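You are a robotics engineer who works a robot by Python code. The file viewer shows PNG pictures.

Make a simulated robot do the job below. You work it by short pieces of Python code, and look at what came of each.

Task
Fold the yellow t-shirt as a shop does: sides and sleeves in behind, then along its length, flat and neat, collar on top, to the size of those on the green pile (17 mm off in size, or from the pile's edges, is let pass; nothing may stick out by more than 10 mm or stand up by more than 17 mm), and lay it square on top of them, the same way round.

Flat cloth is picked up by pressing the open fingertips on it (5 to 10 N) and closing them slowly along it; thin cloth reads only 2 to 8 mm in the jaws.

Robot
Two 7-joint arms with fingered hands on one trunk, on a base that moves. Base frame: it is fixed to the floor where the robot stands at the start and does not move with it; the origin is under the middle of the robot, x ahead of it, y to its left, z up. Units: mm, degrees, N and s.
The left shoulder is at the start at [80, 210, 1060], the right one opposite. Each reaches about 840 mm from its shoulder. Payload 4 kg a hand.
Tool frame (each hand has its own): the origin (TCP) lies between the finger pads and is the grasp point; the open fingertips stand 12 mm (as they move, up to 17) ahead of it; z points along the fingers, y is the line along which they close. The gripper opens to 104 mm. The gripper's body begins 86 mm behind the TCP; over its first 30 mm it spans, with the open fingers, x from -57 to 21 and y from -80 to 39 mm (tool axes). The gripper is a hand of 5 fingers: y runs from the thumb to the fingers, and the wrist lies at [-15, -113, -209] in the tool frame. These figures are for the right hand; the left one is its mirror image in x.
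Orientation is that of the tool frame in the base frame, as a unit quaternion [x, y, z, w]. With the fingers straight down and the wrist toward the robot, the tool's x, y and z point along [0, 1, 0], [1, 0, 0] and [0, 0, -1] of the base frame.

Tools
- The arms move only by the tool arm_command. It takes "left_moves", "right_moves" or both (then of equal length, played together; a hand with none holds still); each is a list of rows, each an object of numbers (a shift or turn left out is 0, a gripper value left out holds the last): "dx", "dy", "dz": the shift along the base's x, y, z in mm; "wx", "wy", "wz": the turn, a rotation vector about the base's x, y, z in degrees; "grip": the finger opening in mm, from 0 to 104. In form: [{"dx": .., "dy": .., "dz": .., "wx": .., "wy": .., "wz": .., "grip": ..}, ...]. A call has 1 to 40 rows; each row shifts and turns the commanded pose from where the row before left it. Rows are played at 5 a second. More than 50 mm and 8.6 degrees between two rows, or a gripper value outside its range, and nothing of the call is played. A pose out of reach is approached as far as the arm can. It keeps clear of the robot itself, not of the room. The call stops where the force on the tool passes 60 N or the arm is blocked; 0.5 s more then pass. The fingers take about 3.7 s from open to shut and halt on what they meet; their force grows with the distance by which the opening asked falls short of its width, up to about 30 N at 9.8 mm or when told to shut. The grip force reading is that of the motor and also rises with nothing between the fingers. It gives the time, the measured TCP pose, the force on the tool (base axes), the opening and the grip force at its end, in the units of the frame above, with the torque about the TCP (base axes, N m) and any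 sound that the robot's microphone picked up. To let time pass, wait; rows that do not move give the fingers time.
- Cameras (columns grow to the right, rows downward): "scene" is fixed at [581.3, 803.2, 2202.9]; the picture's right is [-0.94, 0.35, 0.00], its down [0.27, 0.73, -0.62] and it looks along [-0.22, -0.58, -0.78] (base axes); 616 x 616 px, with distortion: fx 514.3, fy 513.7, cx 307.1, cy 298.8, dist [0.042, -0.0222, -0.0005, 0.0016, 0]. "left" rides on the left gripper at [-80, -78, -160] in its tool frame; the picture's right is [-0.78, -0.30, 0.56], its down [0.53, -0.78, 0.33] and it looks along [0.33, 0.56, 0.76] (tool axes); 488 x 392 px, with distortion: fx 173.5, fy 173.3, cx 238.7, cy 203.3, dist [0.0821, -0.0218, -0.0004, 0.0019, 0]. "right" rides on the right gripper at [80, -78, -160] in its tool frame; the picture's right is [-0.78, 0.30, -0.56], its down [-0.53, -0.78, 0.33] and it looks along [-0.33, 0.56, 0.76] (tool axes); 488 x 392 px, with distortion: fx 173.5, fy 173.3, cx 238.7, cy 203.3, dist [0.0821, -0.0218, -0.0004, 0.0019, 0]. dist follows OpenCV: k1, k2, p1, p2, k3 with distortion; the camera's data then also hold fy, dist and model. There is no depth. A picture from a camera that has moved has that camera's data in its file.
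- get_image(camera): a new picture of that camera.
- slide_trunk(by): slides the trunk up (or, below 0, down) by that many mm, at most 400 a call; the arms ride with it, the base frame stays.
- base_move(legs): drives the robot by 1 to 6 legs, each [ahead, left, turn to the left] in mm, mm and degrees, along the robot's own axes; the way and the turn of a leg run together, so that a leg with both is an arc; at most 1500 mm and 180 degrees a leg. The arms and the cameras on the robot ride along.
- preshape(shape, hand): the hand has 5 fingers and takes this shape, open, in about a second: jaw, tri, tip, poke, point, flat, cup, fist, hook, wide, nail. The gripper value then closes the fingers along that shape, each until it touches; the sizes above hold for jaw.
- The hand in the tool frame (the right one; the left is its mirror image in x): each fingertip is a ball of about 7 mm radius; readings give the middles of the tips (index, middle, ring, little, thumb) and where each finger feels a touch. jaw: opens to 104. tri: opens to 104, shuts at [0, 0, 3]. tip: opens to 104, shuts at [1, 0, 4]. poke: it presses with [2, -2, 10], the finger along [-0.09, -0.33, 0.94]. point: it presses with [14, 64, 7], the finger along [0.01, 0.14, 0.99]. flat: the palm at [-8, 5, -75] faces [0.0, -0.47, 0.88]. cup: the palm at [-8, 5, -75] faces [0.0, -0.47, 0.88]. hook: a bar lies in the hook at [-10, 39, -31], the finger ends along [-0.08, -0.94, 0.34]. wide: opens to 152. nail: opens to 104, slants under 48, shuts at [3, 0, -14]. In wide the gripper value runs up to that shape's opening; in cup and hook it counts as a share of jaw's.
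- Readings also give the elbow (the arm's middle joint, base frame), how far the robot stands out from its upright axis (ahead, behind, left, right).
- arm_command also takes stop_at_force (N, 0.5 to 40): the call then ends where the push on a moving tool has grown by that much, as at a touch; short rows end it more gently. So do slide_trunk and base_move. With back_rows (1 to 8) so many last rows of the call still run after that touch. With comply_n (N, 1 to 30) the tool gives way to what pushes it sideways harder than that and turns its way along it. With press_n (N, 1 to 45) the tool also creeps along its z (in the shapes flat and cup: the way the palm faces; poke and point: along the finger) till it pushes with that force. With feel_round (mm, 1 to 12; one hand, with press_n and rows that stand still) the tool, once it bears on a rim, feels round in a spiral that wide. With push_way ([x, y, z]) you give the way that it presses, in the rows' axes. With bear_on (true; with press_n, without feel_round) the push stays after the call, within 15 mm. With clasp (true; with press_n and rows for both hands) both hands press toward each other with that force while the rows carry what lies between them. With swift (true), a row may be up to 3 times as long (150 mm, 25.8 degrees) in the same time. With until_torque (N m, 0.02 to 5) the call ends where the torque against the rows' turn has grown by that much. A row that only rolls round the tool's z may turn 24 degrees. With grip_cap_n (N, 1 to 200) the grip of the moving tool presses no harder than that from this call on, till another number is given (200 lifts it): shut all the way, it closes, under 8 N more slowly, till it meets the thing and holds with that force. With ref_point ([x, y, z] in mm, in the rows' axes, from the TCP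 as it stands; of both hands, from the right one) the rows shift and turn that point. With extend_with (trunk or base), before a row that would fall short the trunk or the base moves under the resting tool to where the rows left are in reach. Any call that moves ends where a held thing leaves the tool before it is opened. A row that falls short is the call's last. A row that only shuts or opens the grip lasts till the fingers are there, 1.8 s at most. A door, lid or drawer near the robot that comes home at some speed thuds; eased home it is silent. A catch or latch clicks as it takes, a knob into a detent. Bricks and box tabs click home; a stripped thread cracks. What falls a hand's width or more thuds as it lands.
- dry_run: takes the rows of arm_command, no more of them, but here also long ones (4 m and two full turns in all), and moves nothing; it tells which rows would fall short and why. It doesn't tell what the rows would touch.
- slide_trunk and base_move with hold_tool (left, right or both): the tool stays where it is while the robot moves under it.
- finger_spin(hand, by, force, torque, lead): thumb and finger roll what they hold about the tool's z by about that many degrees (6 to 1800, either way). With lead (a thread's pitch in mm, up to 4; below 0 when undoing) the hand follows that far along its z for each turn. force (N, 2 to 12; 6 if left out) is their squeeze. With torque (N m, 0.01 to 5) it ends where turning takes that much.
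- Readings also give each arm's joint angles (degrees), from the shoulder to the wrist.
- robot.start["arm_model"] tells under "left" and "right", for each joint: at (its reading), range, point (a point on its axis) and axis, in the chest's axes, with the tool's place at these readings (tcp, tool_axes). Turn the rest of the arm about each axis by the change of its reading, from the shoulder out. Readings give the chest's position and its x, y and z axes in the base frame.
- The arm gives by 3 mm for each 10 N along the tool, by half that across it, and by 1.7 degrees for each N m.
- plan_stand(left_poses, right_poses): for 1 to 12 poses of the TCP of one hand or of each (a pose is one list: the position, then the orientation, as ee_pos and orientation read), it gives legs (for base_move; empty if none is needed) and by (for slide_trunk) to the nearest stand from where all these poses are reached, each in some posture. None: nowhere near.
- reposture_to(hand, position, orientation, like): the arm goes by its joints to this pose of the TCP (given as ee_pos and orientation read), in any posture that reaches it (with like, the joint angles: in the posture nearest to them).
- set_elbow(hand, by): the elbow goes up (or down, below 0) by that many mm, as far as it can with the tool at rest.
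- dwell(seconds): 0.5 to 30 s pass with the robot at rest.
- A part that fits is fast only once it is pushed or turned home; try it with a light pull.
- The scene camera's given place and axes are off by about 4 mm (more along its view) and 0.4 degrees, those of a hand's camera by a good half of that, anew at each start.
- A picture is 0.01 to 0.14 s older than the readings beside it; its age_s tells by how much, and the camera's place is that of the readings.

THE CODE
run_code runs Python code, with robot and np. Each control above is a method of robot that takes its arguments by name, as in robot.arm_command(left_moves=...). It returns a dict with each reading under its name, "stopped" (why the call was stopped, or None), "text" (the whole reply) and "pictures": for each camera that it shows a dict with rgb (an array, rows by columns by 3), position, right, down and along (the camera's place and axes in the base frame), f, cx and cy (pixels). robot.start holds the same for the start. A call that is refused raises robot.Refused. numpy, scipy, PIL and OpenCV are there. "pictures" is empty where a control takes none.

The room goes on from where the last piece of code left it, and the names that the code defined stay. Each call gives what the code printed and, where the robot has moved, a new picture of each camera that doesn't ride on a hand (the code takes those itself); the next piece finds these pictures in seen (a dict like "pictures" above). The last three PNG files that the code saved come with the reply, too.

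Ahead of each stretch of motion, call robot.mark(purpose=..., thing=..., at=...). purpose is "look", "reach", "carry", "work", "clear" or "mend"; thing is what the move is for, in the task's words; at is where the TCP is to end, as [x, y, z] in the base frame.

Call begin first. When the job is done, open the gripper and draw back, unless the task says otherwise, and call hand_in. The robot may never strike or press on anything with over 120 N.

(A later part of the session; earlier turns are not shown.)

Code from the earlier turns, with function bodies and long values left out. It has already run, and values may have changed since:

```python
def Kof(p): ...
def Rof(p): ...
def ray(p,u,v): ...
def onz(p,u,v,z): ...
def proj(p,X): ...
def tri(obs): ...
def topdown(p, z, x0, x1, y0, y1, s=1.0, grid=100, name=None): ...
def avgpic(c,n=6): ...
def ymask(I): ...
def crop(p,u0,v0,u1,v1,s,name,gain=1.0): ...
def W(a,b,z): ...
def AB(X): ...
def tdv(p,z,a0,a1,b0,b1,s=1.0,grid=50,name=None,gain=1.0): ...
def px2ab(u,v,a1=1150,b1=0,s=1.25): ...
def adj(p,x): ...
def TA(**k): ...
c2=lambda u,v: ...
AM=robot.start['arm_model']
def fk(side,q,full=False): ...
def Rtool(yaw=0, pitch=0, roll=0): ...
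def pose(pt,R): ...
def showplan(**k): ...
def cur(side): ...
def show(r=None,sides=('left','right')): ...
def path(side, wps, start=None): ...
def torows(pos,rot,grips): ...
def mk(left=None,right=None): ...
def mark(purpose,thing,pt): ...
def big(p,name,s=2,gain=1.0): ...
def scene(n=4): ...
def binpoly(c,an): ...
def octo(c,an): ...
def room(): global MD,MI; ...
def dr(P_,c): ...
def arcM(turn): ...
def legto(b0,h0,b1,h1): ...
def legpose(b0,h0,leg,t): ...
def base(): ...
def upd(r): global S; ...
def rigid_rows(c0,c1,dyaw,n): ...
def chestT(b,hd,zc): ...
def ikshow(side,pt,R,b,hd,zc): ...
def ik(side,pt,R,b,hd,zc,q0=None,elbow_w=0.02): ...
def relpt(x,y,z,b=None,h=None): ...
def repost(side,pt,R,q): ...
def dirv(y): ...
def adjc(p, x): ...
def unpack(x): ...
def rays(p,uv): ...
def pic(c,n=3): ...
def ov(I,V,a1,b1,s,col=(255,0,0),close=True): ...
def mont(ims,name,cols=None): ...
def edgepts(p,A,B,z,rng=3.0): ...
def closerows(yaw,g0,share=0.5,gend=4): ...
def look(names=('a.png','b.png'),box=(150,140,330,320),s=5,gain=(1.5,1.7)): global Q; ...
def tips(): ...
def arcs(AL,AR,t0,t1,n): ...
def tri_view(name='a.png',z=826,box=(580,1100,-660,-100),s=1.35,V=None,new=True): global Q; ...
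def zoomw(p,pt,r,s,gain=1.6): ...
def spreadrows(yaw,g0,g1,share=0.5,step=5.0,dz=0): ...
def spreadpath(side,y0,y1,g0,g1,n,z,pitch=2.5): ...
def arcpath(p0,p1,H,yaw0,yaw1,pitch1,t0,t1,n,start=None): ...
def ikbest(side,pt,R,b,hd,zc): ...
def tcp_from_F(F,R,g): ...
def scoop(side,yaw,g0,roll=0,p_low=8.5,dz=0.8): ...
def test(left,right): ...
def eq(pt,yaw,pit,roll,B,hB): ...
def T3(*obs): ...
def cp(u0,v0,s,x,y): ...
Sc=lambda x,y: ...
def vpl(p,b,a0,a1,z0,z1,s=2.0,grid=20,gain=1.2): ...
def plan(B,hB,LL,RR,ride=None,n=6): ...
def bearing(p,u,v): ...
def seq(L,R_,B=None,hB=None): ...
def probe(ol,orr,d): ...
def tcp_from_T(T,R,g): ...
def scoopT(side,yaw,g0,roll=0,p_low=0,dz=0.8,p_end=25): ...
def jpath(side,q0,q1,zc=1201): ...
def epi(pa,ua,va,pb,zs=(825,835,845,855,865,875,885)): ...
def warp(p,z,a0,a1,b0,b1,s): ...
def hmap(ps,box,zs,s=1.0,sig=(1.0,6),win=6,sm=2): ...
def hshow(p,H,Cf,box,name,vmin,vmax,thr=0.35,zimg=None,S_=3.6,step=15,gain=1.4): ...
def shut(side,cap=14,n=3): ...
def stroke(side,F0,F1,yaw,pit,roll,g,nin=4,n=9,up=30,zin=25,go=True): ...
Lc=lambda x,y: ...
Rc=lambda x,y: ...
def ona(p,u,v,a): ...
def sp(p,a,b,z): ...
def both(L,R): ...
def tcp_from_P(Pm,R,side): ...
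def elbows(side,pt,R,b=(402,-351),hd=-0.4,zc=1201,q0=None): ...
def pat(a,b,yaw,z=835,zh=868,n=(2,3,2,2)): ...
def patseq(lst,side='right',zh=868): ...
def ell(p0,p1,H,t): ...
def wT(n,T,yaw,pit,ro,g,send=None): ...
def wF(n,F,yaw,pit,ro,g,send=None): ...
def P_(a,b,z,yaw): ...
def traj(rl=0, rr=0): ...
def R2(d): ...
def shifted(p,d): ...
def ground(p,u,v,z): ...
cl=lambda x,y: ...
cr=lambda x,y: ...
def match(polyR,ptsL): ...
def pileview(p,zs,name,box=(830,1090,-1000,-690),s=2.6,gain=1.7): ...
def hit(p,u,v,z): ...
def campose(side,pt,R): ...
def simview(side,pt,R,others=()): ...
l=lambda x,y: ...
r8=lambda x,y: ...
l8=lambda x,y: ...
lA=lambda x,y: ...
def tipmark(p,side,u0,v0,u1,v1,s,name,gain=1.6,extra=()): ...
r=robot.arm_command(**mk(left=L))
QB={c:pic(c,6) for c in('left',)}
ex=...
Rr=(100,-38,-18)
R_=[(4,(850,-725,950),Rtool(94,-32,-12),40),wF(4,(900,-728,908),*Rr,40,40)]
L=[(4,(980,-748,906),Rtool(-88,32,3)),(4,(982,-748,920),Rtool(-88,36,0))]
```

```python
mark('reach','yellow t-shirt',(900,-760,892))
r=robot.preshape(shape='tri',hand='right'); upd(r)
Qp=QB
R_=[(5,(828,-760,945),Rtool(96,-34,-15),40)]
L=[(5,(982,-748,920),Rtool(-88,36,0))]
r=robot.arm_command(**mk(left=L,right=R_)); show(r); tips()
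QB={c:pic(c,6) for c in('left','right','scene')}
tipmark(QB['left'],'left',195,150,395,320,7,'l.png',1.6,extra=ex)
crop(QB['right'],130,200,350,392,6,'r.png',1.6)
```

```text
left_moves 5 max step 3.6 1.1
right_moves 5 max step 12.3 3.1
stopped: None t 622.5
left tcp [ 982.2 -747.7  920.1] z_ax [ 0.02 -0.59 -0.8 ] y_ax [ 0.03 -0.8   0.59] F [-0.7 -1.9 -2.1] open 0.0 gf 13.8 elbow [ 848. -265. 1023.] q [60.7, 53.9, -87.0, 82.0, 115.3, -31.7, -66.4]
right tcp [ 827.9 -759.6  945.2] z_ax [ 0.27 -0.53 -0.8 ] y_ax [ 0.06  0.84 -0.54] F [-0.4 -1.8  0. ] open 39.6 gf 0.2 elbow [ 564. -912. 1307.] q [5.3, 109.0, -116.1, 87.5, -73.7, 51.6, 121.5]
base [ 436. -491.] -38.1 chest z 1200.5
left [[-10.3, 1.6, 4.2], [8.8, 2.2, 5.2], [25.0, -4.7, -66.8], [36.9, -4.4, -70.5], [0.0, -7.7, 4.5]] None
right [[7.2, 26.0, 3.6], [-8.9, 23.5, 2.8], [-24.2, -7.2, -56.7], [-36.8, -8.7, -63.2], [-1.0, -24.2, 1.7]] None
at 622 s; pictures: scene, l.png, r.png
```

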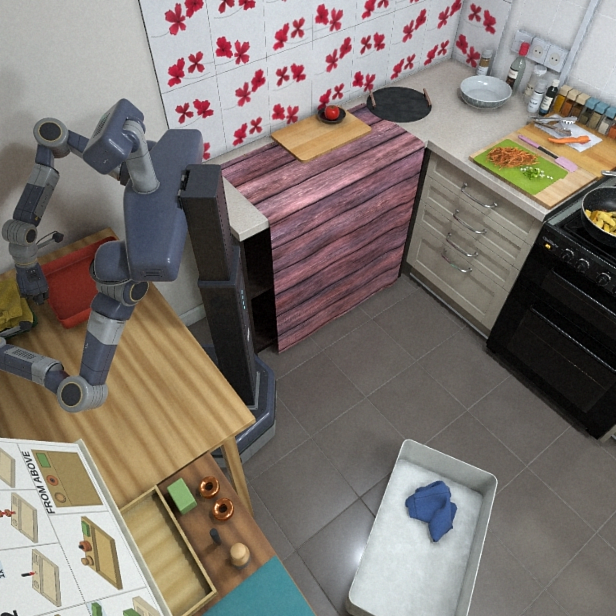

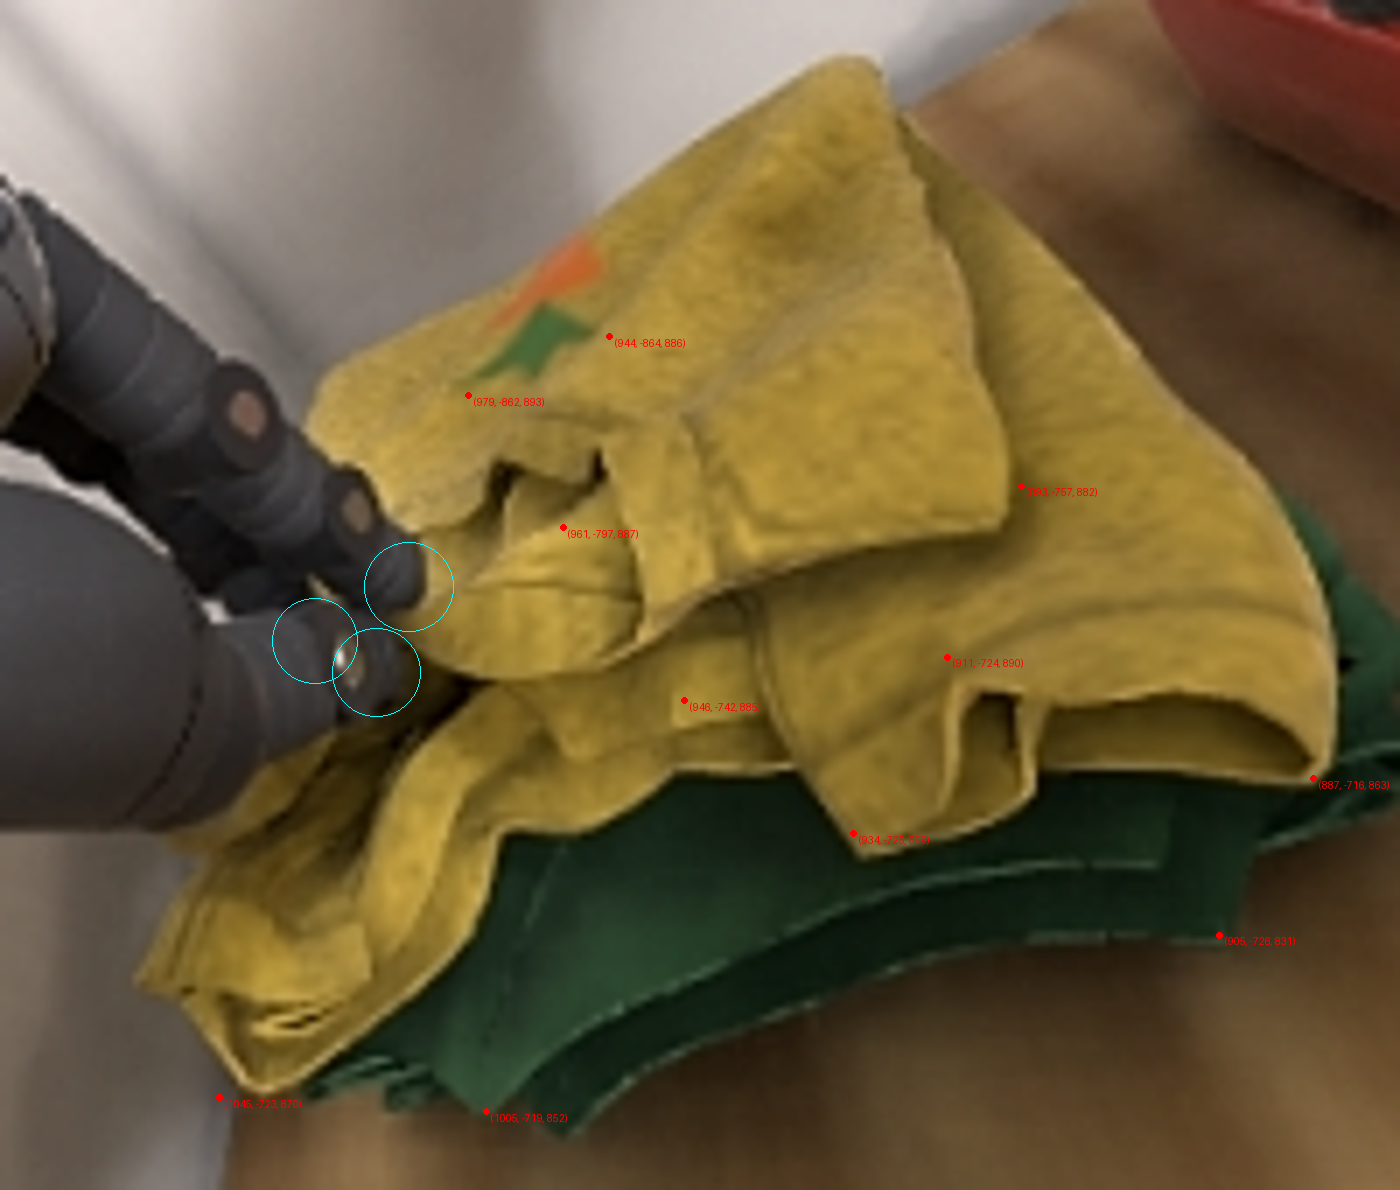

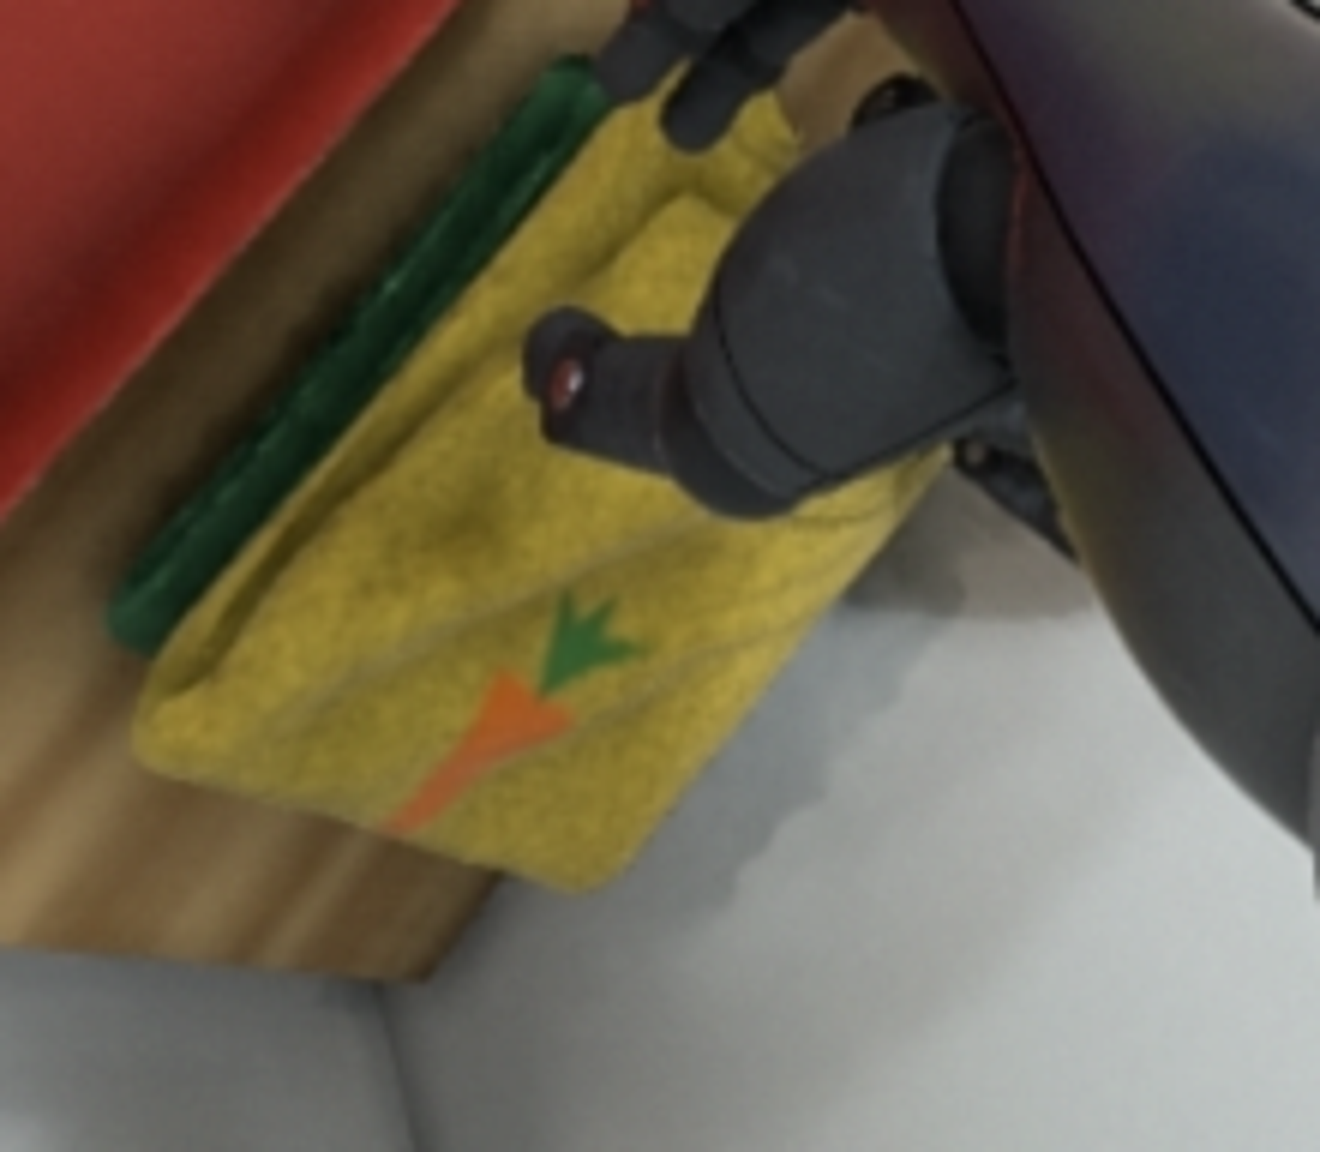

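```python
lB=lambda x,y:(QB['left'],*cp(195,150,7,x,y)); rB=lambda x,y:(QB['right'],*cp(130,200,6,x,y))
print('corner',T3(lB(1000,528),rB(688,195)))
crop(QB['scene'],0,275,50,345,14,'s.png',1.5)
for nm,(x,y) in dict(corner=(1000,530),e1=(900,543),e2=(800,565),e3=(720,595),tip=(640,642),flapedge=(762,600)).items():
    u,v=cp(195,150,7,x,y); print(nm,[tuple(hit(QB['left'],u,v,z)[:2].round()) for z in (875,880,885,890,895,900,905)])
print(AB(QB['left']['position']),AB(QB['right']['position']))
```

```text
corner (array([ 896., -748.,  882.]), [2.7, 2.7])
corner [(np.float64(898.0), np.float64(-759.0)), (np.float64(898.0), np.float64(-753.0)), (np.float64(898.0), np.float64(-747.0)), (np.float64(898.0), np.float64(-741.0)), (np.float64(898.0), np.float64(-734.0)), (np.float64(898.0), np.float64(-728.0)), (np.float64(898.0), np.float64(-722.0))]
e1 [(np.float64(911.0), np.float64(-766.0)), (np.float64(910.0), np.float64(-760.0)), (np.float64(910.0), np.float64(-753.0)), (np.float64(910.0), np.float64(-747.0)), (np.float64(909.0), np.float64(-740.0)), (np.float64(908.0), np.float64(-734.0)), (np.float64(908.0), np.float64(-727.0))]
e2 [(np.float64(926.0), np.float64(-772.0)), (np.float64(925.0), np.float64(-765.0)), (np.float64(924.0), np.float64(-758.0)), (np.float64(923.0), np.float64(-752.0)), (np.float64(922.0), np.float64(-745.0)), (np.float64(920.0), np.float64(-738.0)), (np.float64(919.0), np.float64(-732.0))]
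e3 [(np.float64(940.0), np.float64(-774.0)), (np.float64(938.0), np.float64(-767.0)), (np.float64(936.0), np.float64(-760.0)), (np.float64(935.0), np.float64(-754.0)), (np.float64(933.0), np.float64(-747.0)), (np.float64(932.0), np.float64(-740.0)), (np.float64(930.0), np.float64(-733.0))]
tip [(np.float64(955.0), np.float64(-772.0)), (np.float64(953.0), np.float64(-765.0)), (np.float64(951.0), np.float64(-758.0)), (np.float64(949.0), np.float64(-752.0)), (np.float64(946.0), np.float64(-745.0)), (np.float64(944.0), np.float64(-738.0)), (np.float64(942.0), np.float64(-732.0))]
flapedge [(np.float64(934.0), np.float64(-768.0)), (np.float64(932.0), np.float64(-761.0)), (np.float64(931.0), np.float64(-755.0)), (np.float64(929.0), np.float64(-748.0)), (np.float64(928.0), np.float64(-742.0)), (np.float64(927.0), np.float64(-735.0)), (np.float64(925.0), np.float64(-729.0))]
[ 897.59504752 -597.89667838 1004.58253383] [ 706.02919919 -741.47273924 1094.6502134 ]
at 622 s; pictures: s.png
```

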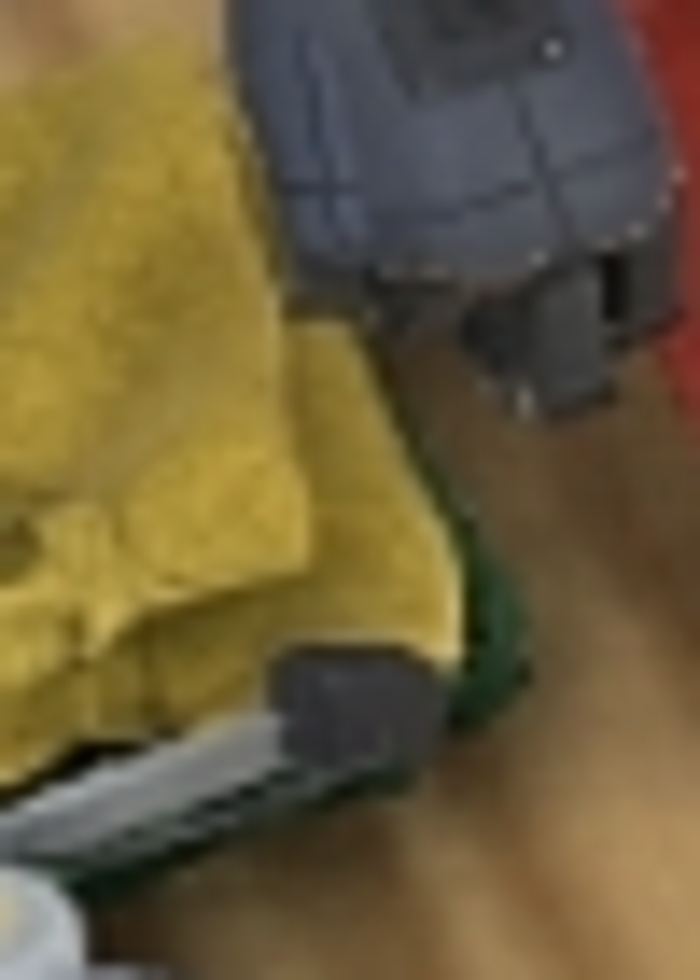

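```python
Rr=(100,-38,-24)
R_=[wF(3,(890,-722,915),99,-37,-21,40,40),wF(3,(916,-730,897),*Rr,40,40)]
test(None,R_+[wF(3,(917,-738,877),*Rr,40,40),wF(3,(920,-764,877),*Rr,40,40)])
r=robot.arm_command(**mk(right=R_)); show(r); tips()
QB={c:pic(c,6) for c in('left','right','scene')}
tipmark(QB['left'],['left','right'],195,130,395,300,7,'l.png',1.6)
tipmark(QB['right'],['right'],160,190,310,330,9,'r.png',1.6,extra=[(898,-753,880),(923,-748,893),(887,-716,863)])
```

```text
right_moves 12 max step 25.5 2.4
every row is in reach
right fingertips at the last pose, as now bent (base frame): [[1101.0, -454.0, 874.0], [1115.0, -448.0, 883.0], [1098.0, -443.0, 950.0], [1104.0, -436.0, 959.0], [1114.0, -492.0, 907.0]]
right_moves 6 max step 25.5 2.4
stopped: None t 624.3
left tcp [ 982.2 -747.6  920.2] z_ax [ 0.02 -0.59 -0.8 ] y_ax [ 0.03 -0.8   0.59] F [-0.6 -2.3 -2. ] open 0.0 gf 13.9 elbow [ 848. -265. 1023.] q [60.7, 54.0, -87.0, 82.1, 115.2, -31.7, -66.4]
right tcp [ 911.3 -750.   913.8] z_ax [ 0.42 -0.55 -0.72] y_ax [ 0.11  0.82 -0.56] F [-0.4 -1.5 -0.2] open 40.7 gf 0.1 elbow [ 604. -883. 1272.] q [-4.2, 101.8, -121.0, 74.6, -83.4, 43.1, 121.7]
base [ 436. -491.] -38.1 chest z 1200.5
left [[-10.3, 1.6, 4.2], [8.8, 2.2, 5.2], [25.0, -4.7, -66.8], [36.9, -4.4, -70.5], [0.0, -7.7, 4.5]] None
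right [[8.5, 27.4, 4.0], [-8.5, 26.5, 3.7], [-24.6, -7.0, -55.7], [-36.6, -7.8, -61.5], [-0.1, -28.2, 3.0]] None
at 624 s; pictures: scene, l.png, r.png
```

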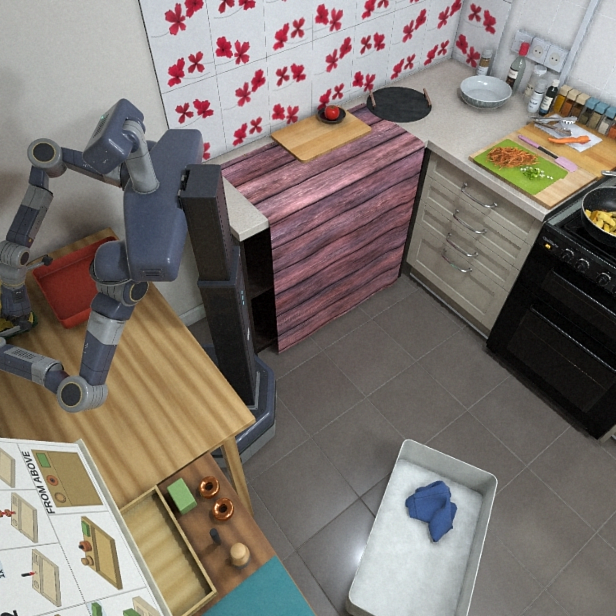

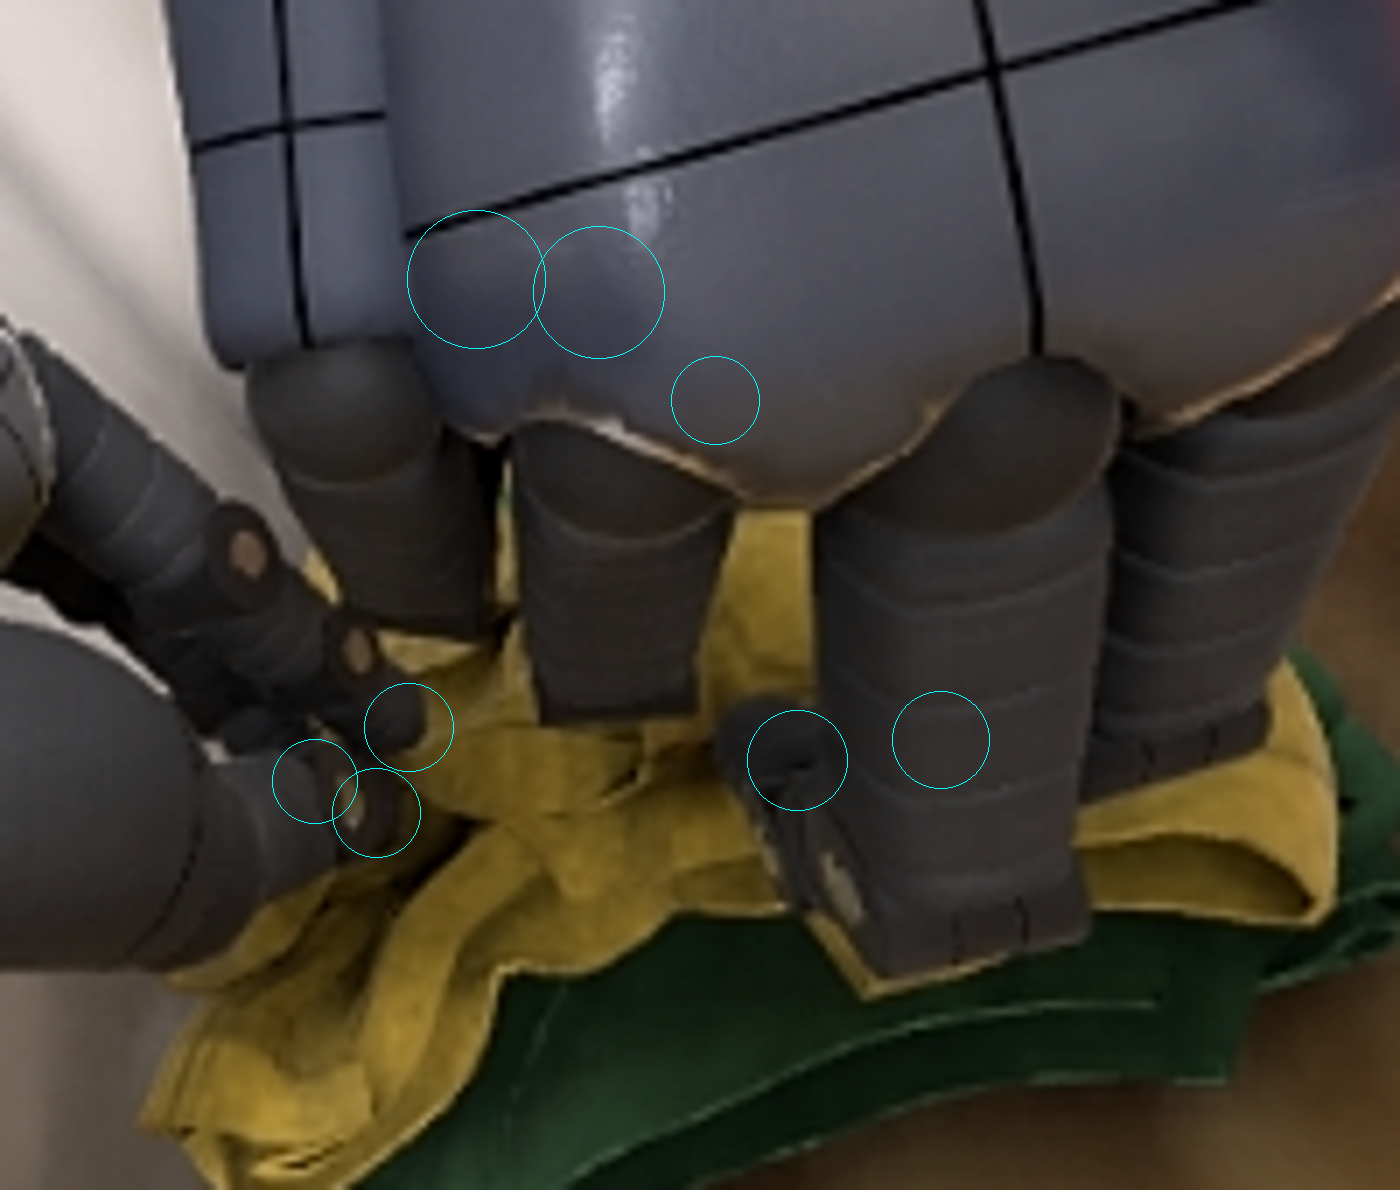

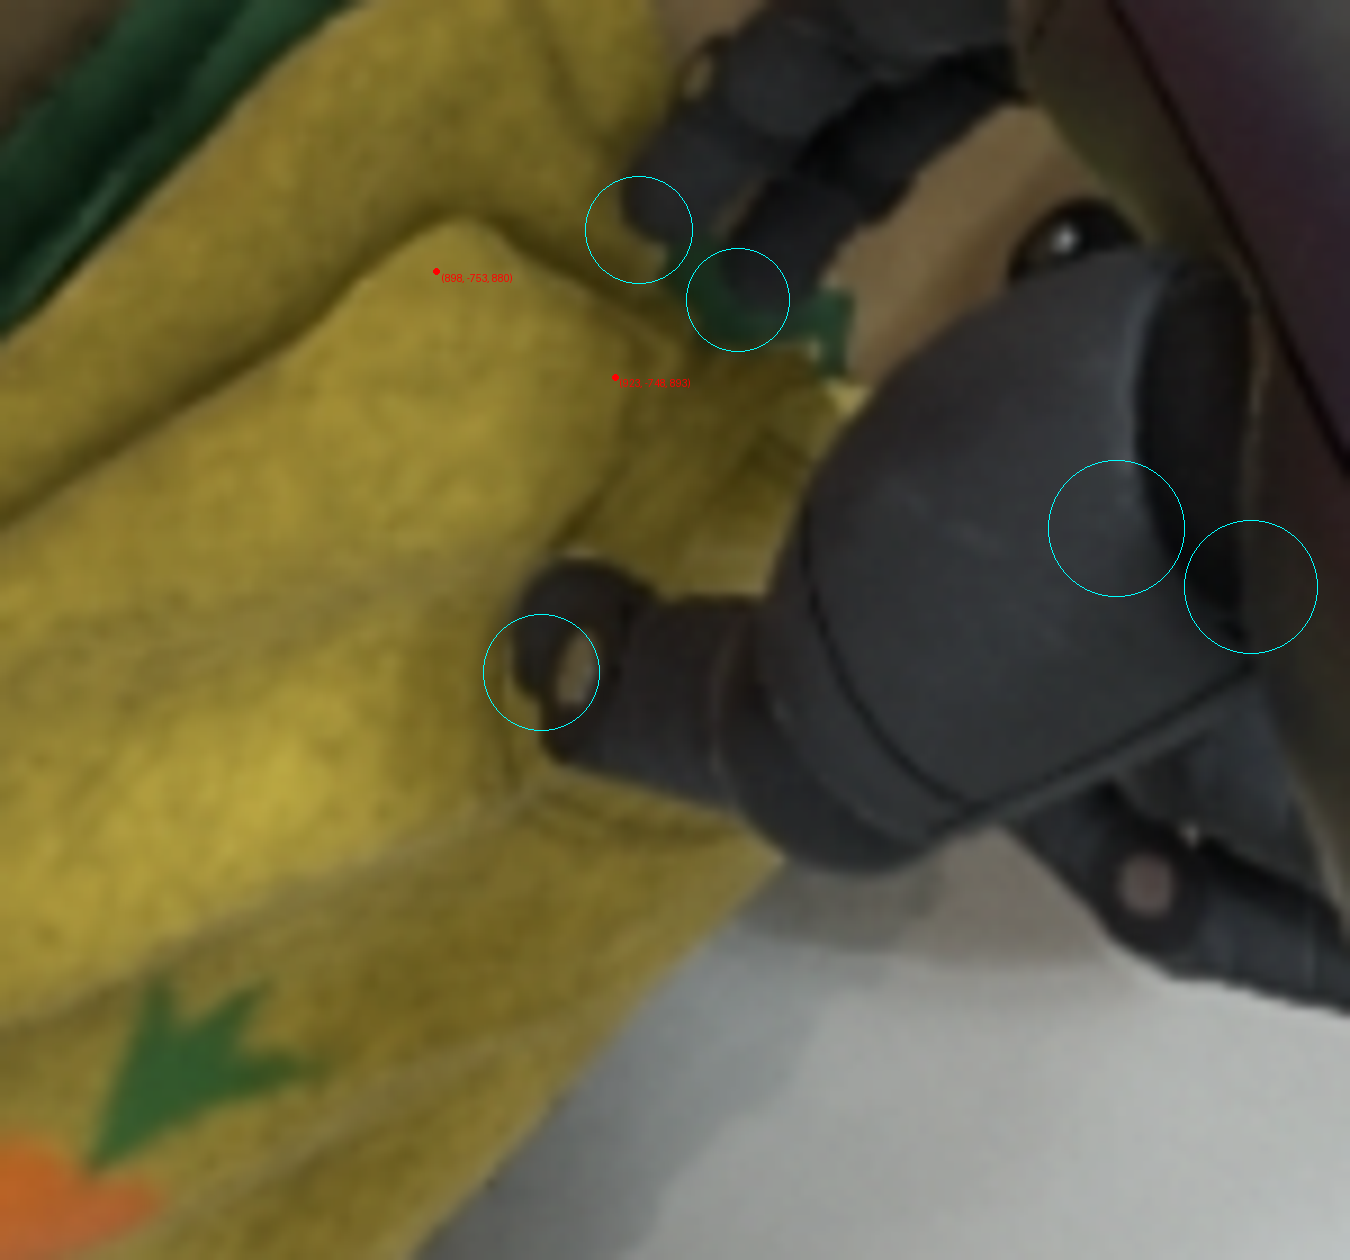

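```python
R_=[wF(3,(917,-734,876.5),*Rr,40,40),wF(3,(919,-748,879),*Rr,40,40),wF(3,(921,-763,881),*Rr,40,40)]
r=robot.arm_command(**mk(right=R_)); show(r); tips()
QB={c:pic(c,6) for c in('left','right')}
tipmark(QB['left'],['left','right'],195,130,395,300,7,'l.png',1.8)
tipmark(QB['right'],['right'],160,190,310,330,9,'r.png',1.9,extra=[(898,-753,880),(923,-748,893),(887,-716,863)])
```

```text
right_moves 9 max step 9.6 0.1
stopped: None t 626.8
left tcp [ 982.3 -747.6  920.2] z_ax [ 0.02 -0.59 -0.8 ] y_ax [ 0.03 -0.8   0.59] F [-0.6 -2.4 -2.1] open 0.0 gf 13.9 elbow [ 848. -265. 1023.] q [60.7, 54.0, -87.0, 82.1, 115.2, -31.7, -66.4]
right tcp [ 916.9 -783.   898.9] z_ax [ 0.42 -0.55 -0.72] y_ax [ 0.11  0.82 -0.56] F [-1.3 -1.7  0.3] open 40.7 gf 0.1 elbow [ 597. -896. 1257.] q [-1.2, 98.9, -121.0, 71.5, -82.4, 42.0, 115.3]
base [ 436. -491.] -38.1 chest z 1200.5
left [[-10.3, 1.6, 4.2], [8.8, 2.2, 5.2], [25.0, -4.7, -66.8], [36.9, -4.4, -70.5], [0.0, -7.7, 4.5]] None
right [[8.4, 27.0, 3.5], [-8.5, 26.5, 3.7], [-24.6, -7.0, -55.7], [-36.6, -7.8, -61.5], [-0.1, -28.2, 3.0]] None
at 627 s; pictures: scene, l.png, r.png
```

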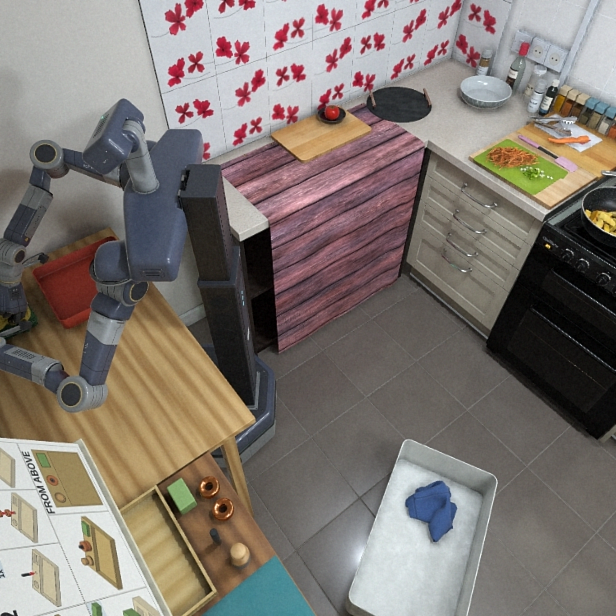

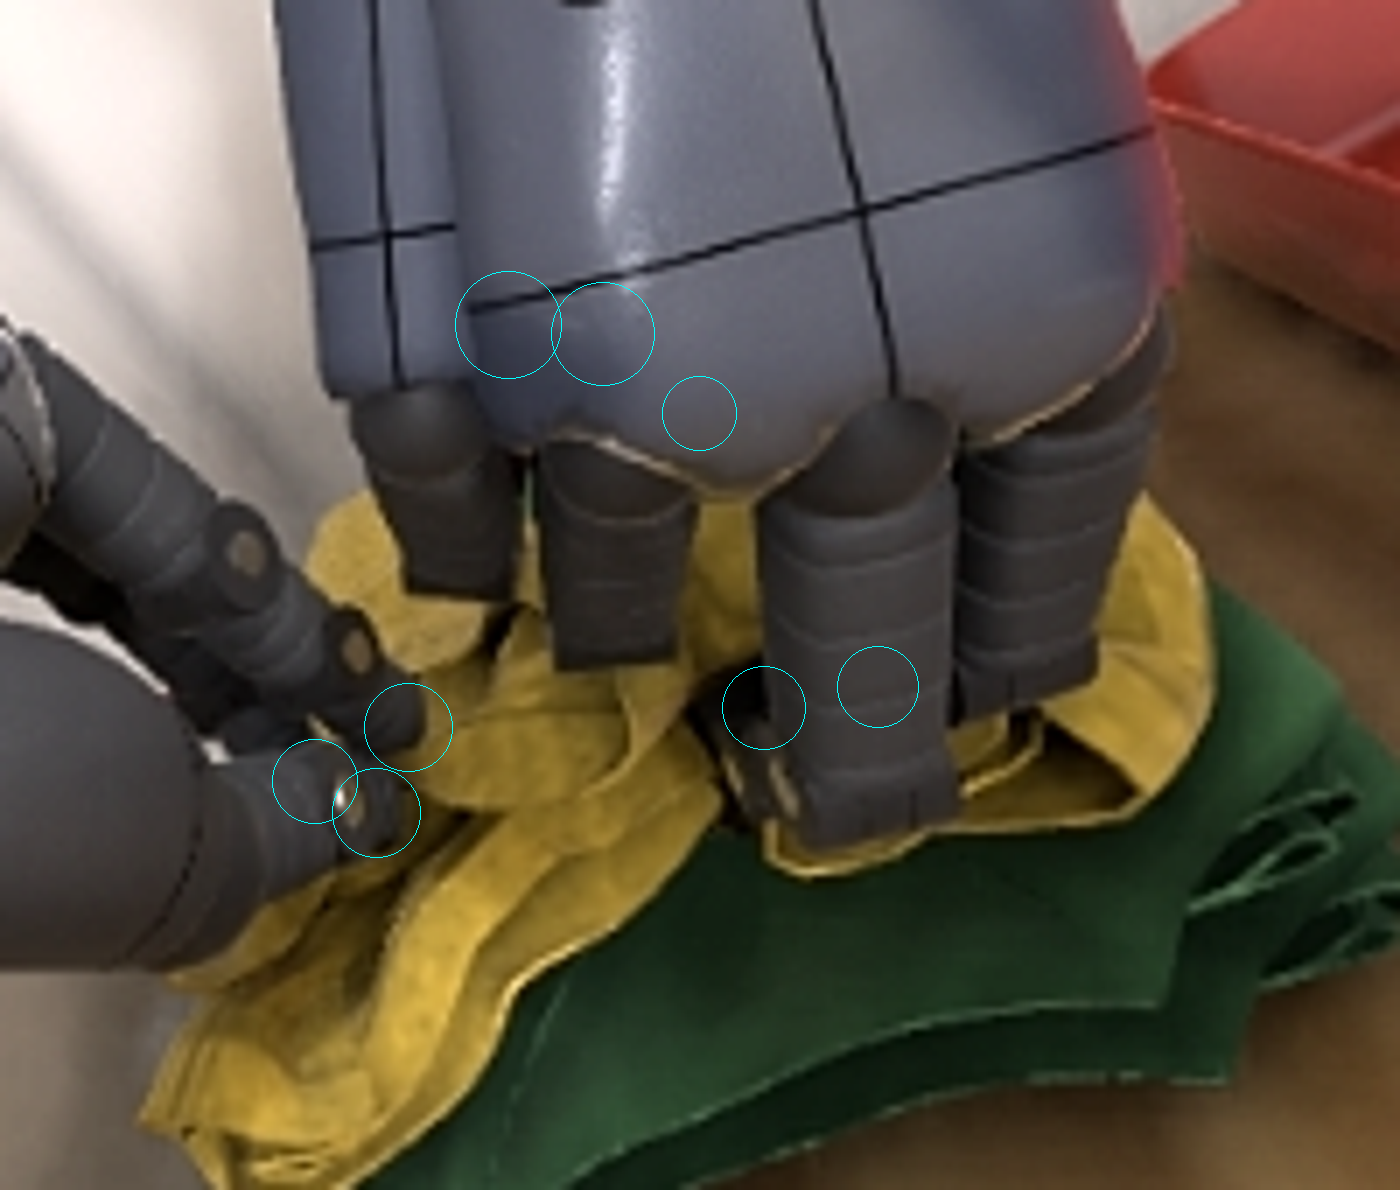

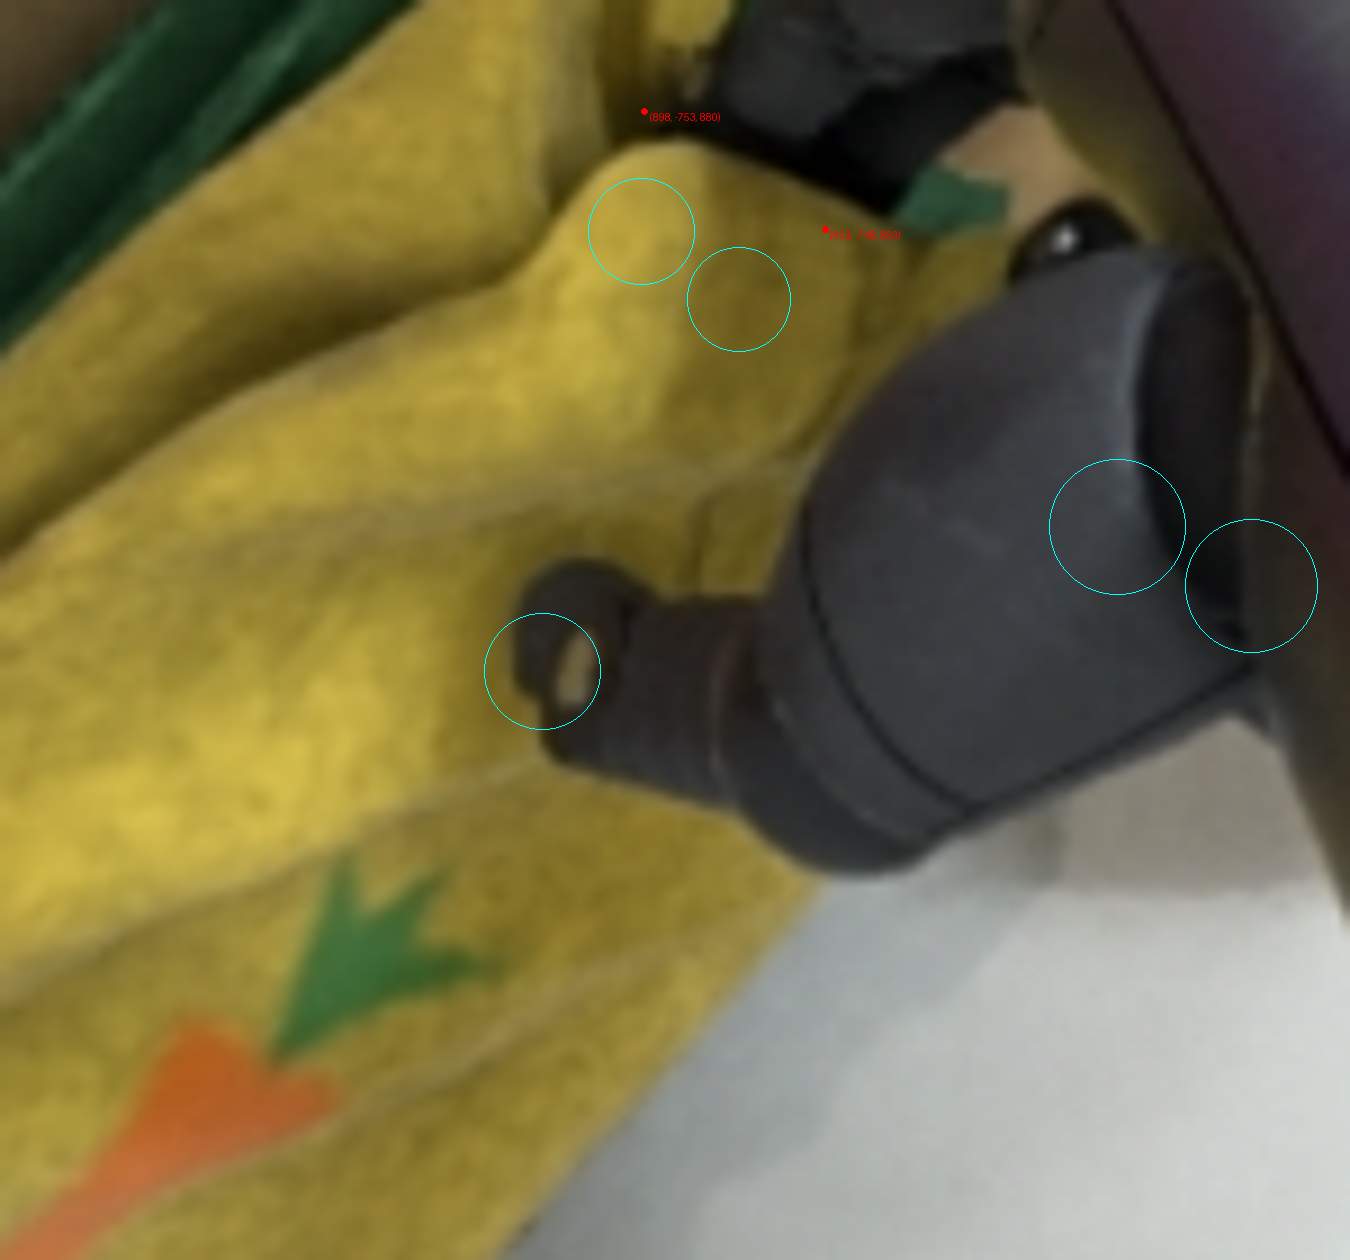

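```python
R_=[wF(4,(919,-761,901),*Rr,40,40),wF(2,(919,-761,902),*Rr,29,29),wF(2,(919,-761,902),*Rr,18,18),wF(2,(919,-761,902),*Rr,8,8),wF(1,(919,-761,902),*Rr,3,0)]
mark('work','yellow t-shirt',R_[-1][1])
k=mk(right=R_); k['right_moves']+=[{}]*4
r=robot.arm_command(**k,grip_cap_n=14); show(r); tips()
QB={c:pic(c,6) for c in('left','right')}
tipmark(QB['left'],['left','right'],195,130,395,310,7,'l.png',1.8)
tipmark(QB['right'],['right'],110,170,320,392,6,'r.png',1.9)
```

```text
right_moves 11 max step 8.2 0.0
stopped: None t 630.2
left tcp [ 982.3 -747.7  920.2] z_ax [ 0.02 -0.59 -0.8 ] y_ax [ 0.03 -0.8   0.59] F [-0.8 -2.6 -1.9] open 0.0 gf 14.1 elbow [ 848. -265. 1023.] q [60.7, 54.0, -87.0, 82.1, 115.2, -31.7, -66.4]
right tcp [ 916.4 -766.3  909.4] z_ax [ 0.42 -0.55 -0.72] y_ax [ 0.11  0.82 -0.56] F [ 0.5 -1.3  0.2] open 4.3 gf 13.8 elbow [ 601. -890. 1264.] q [-2.7, 100.2, -120.2, 72.2, -81.8, 43.6, 117.1]
base [ 436. -491.] -38.1 chest z 1200.5
left [[-10.3, 1.6, 4.2], [8.8, 2.2, 5.2], [25.0, -4.7, -66.8], [36.9, -4.4, -70.5], [0.0, -7.7, 4.5]] None
right [[8.0, 7.9, 3.6], [-8.2, 7.3, 3.3], [-25.0, -6.4, -65.2], [-36.8, -7.2, -69.9], [0.8, -7.3, 1.9]] None
at 630 s; pictures: scene, l.png, r.png
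```

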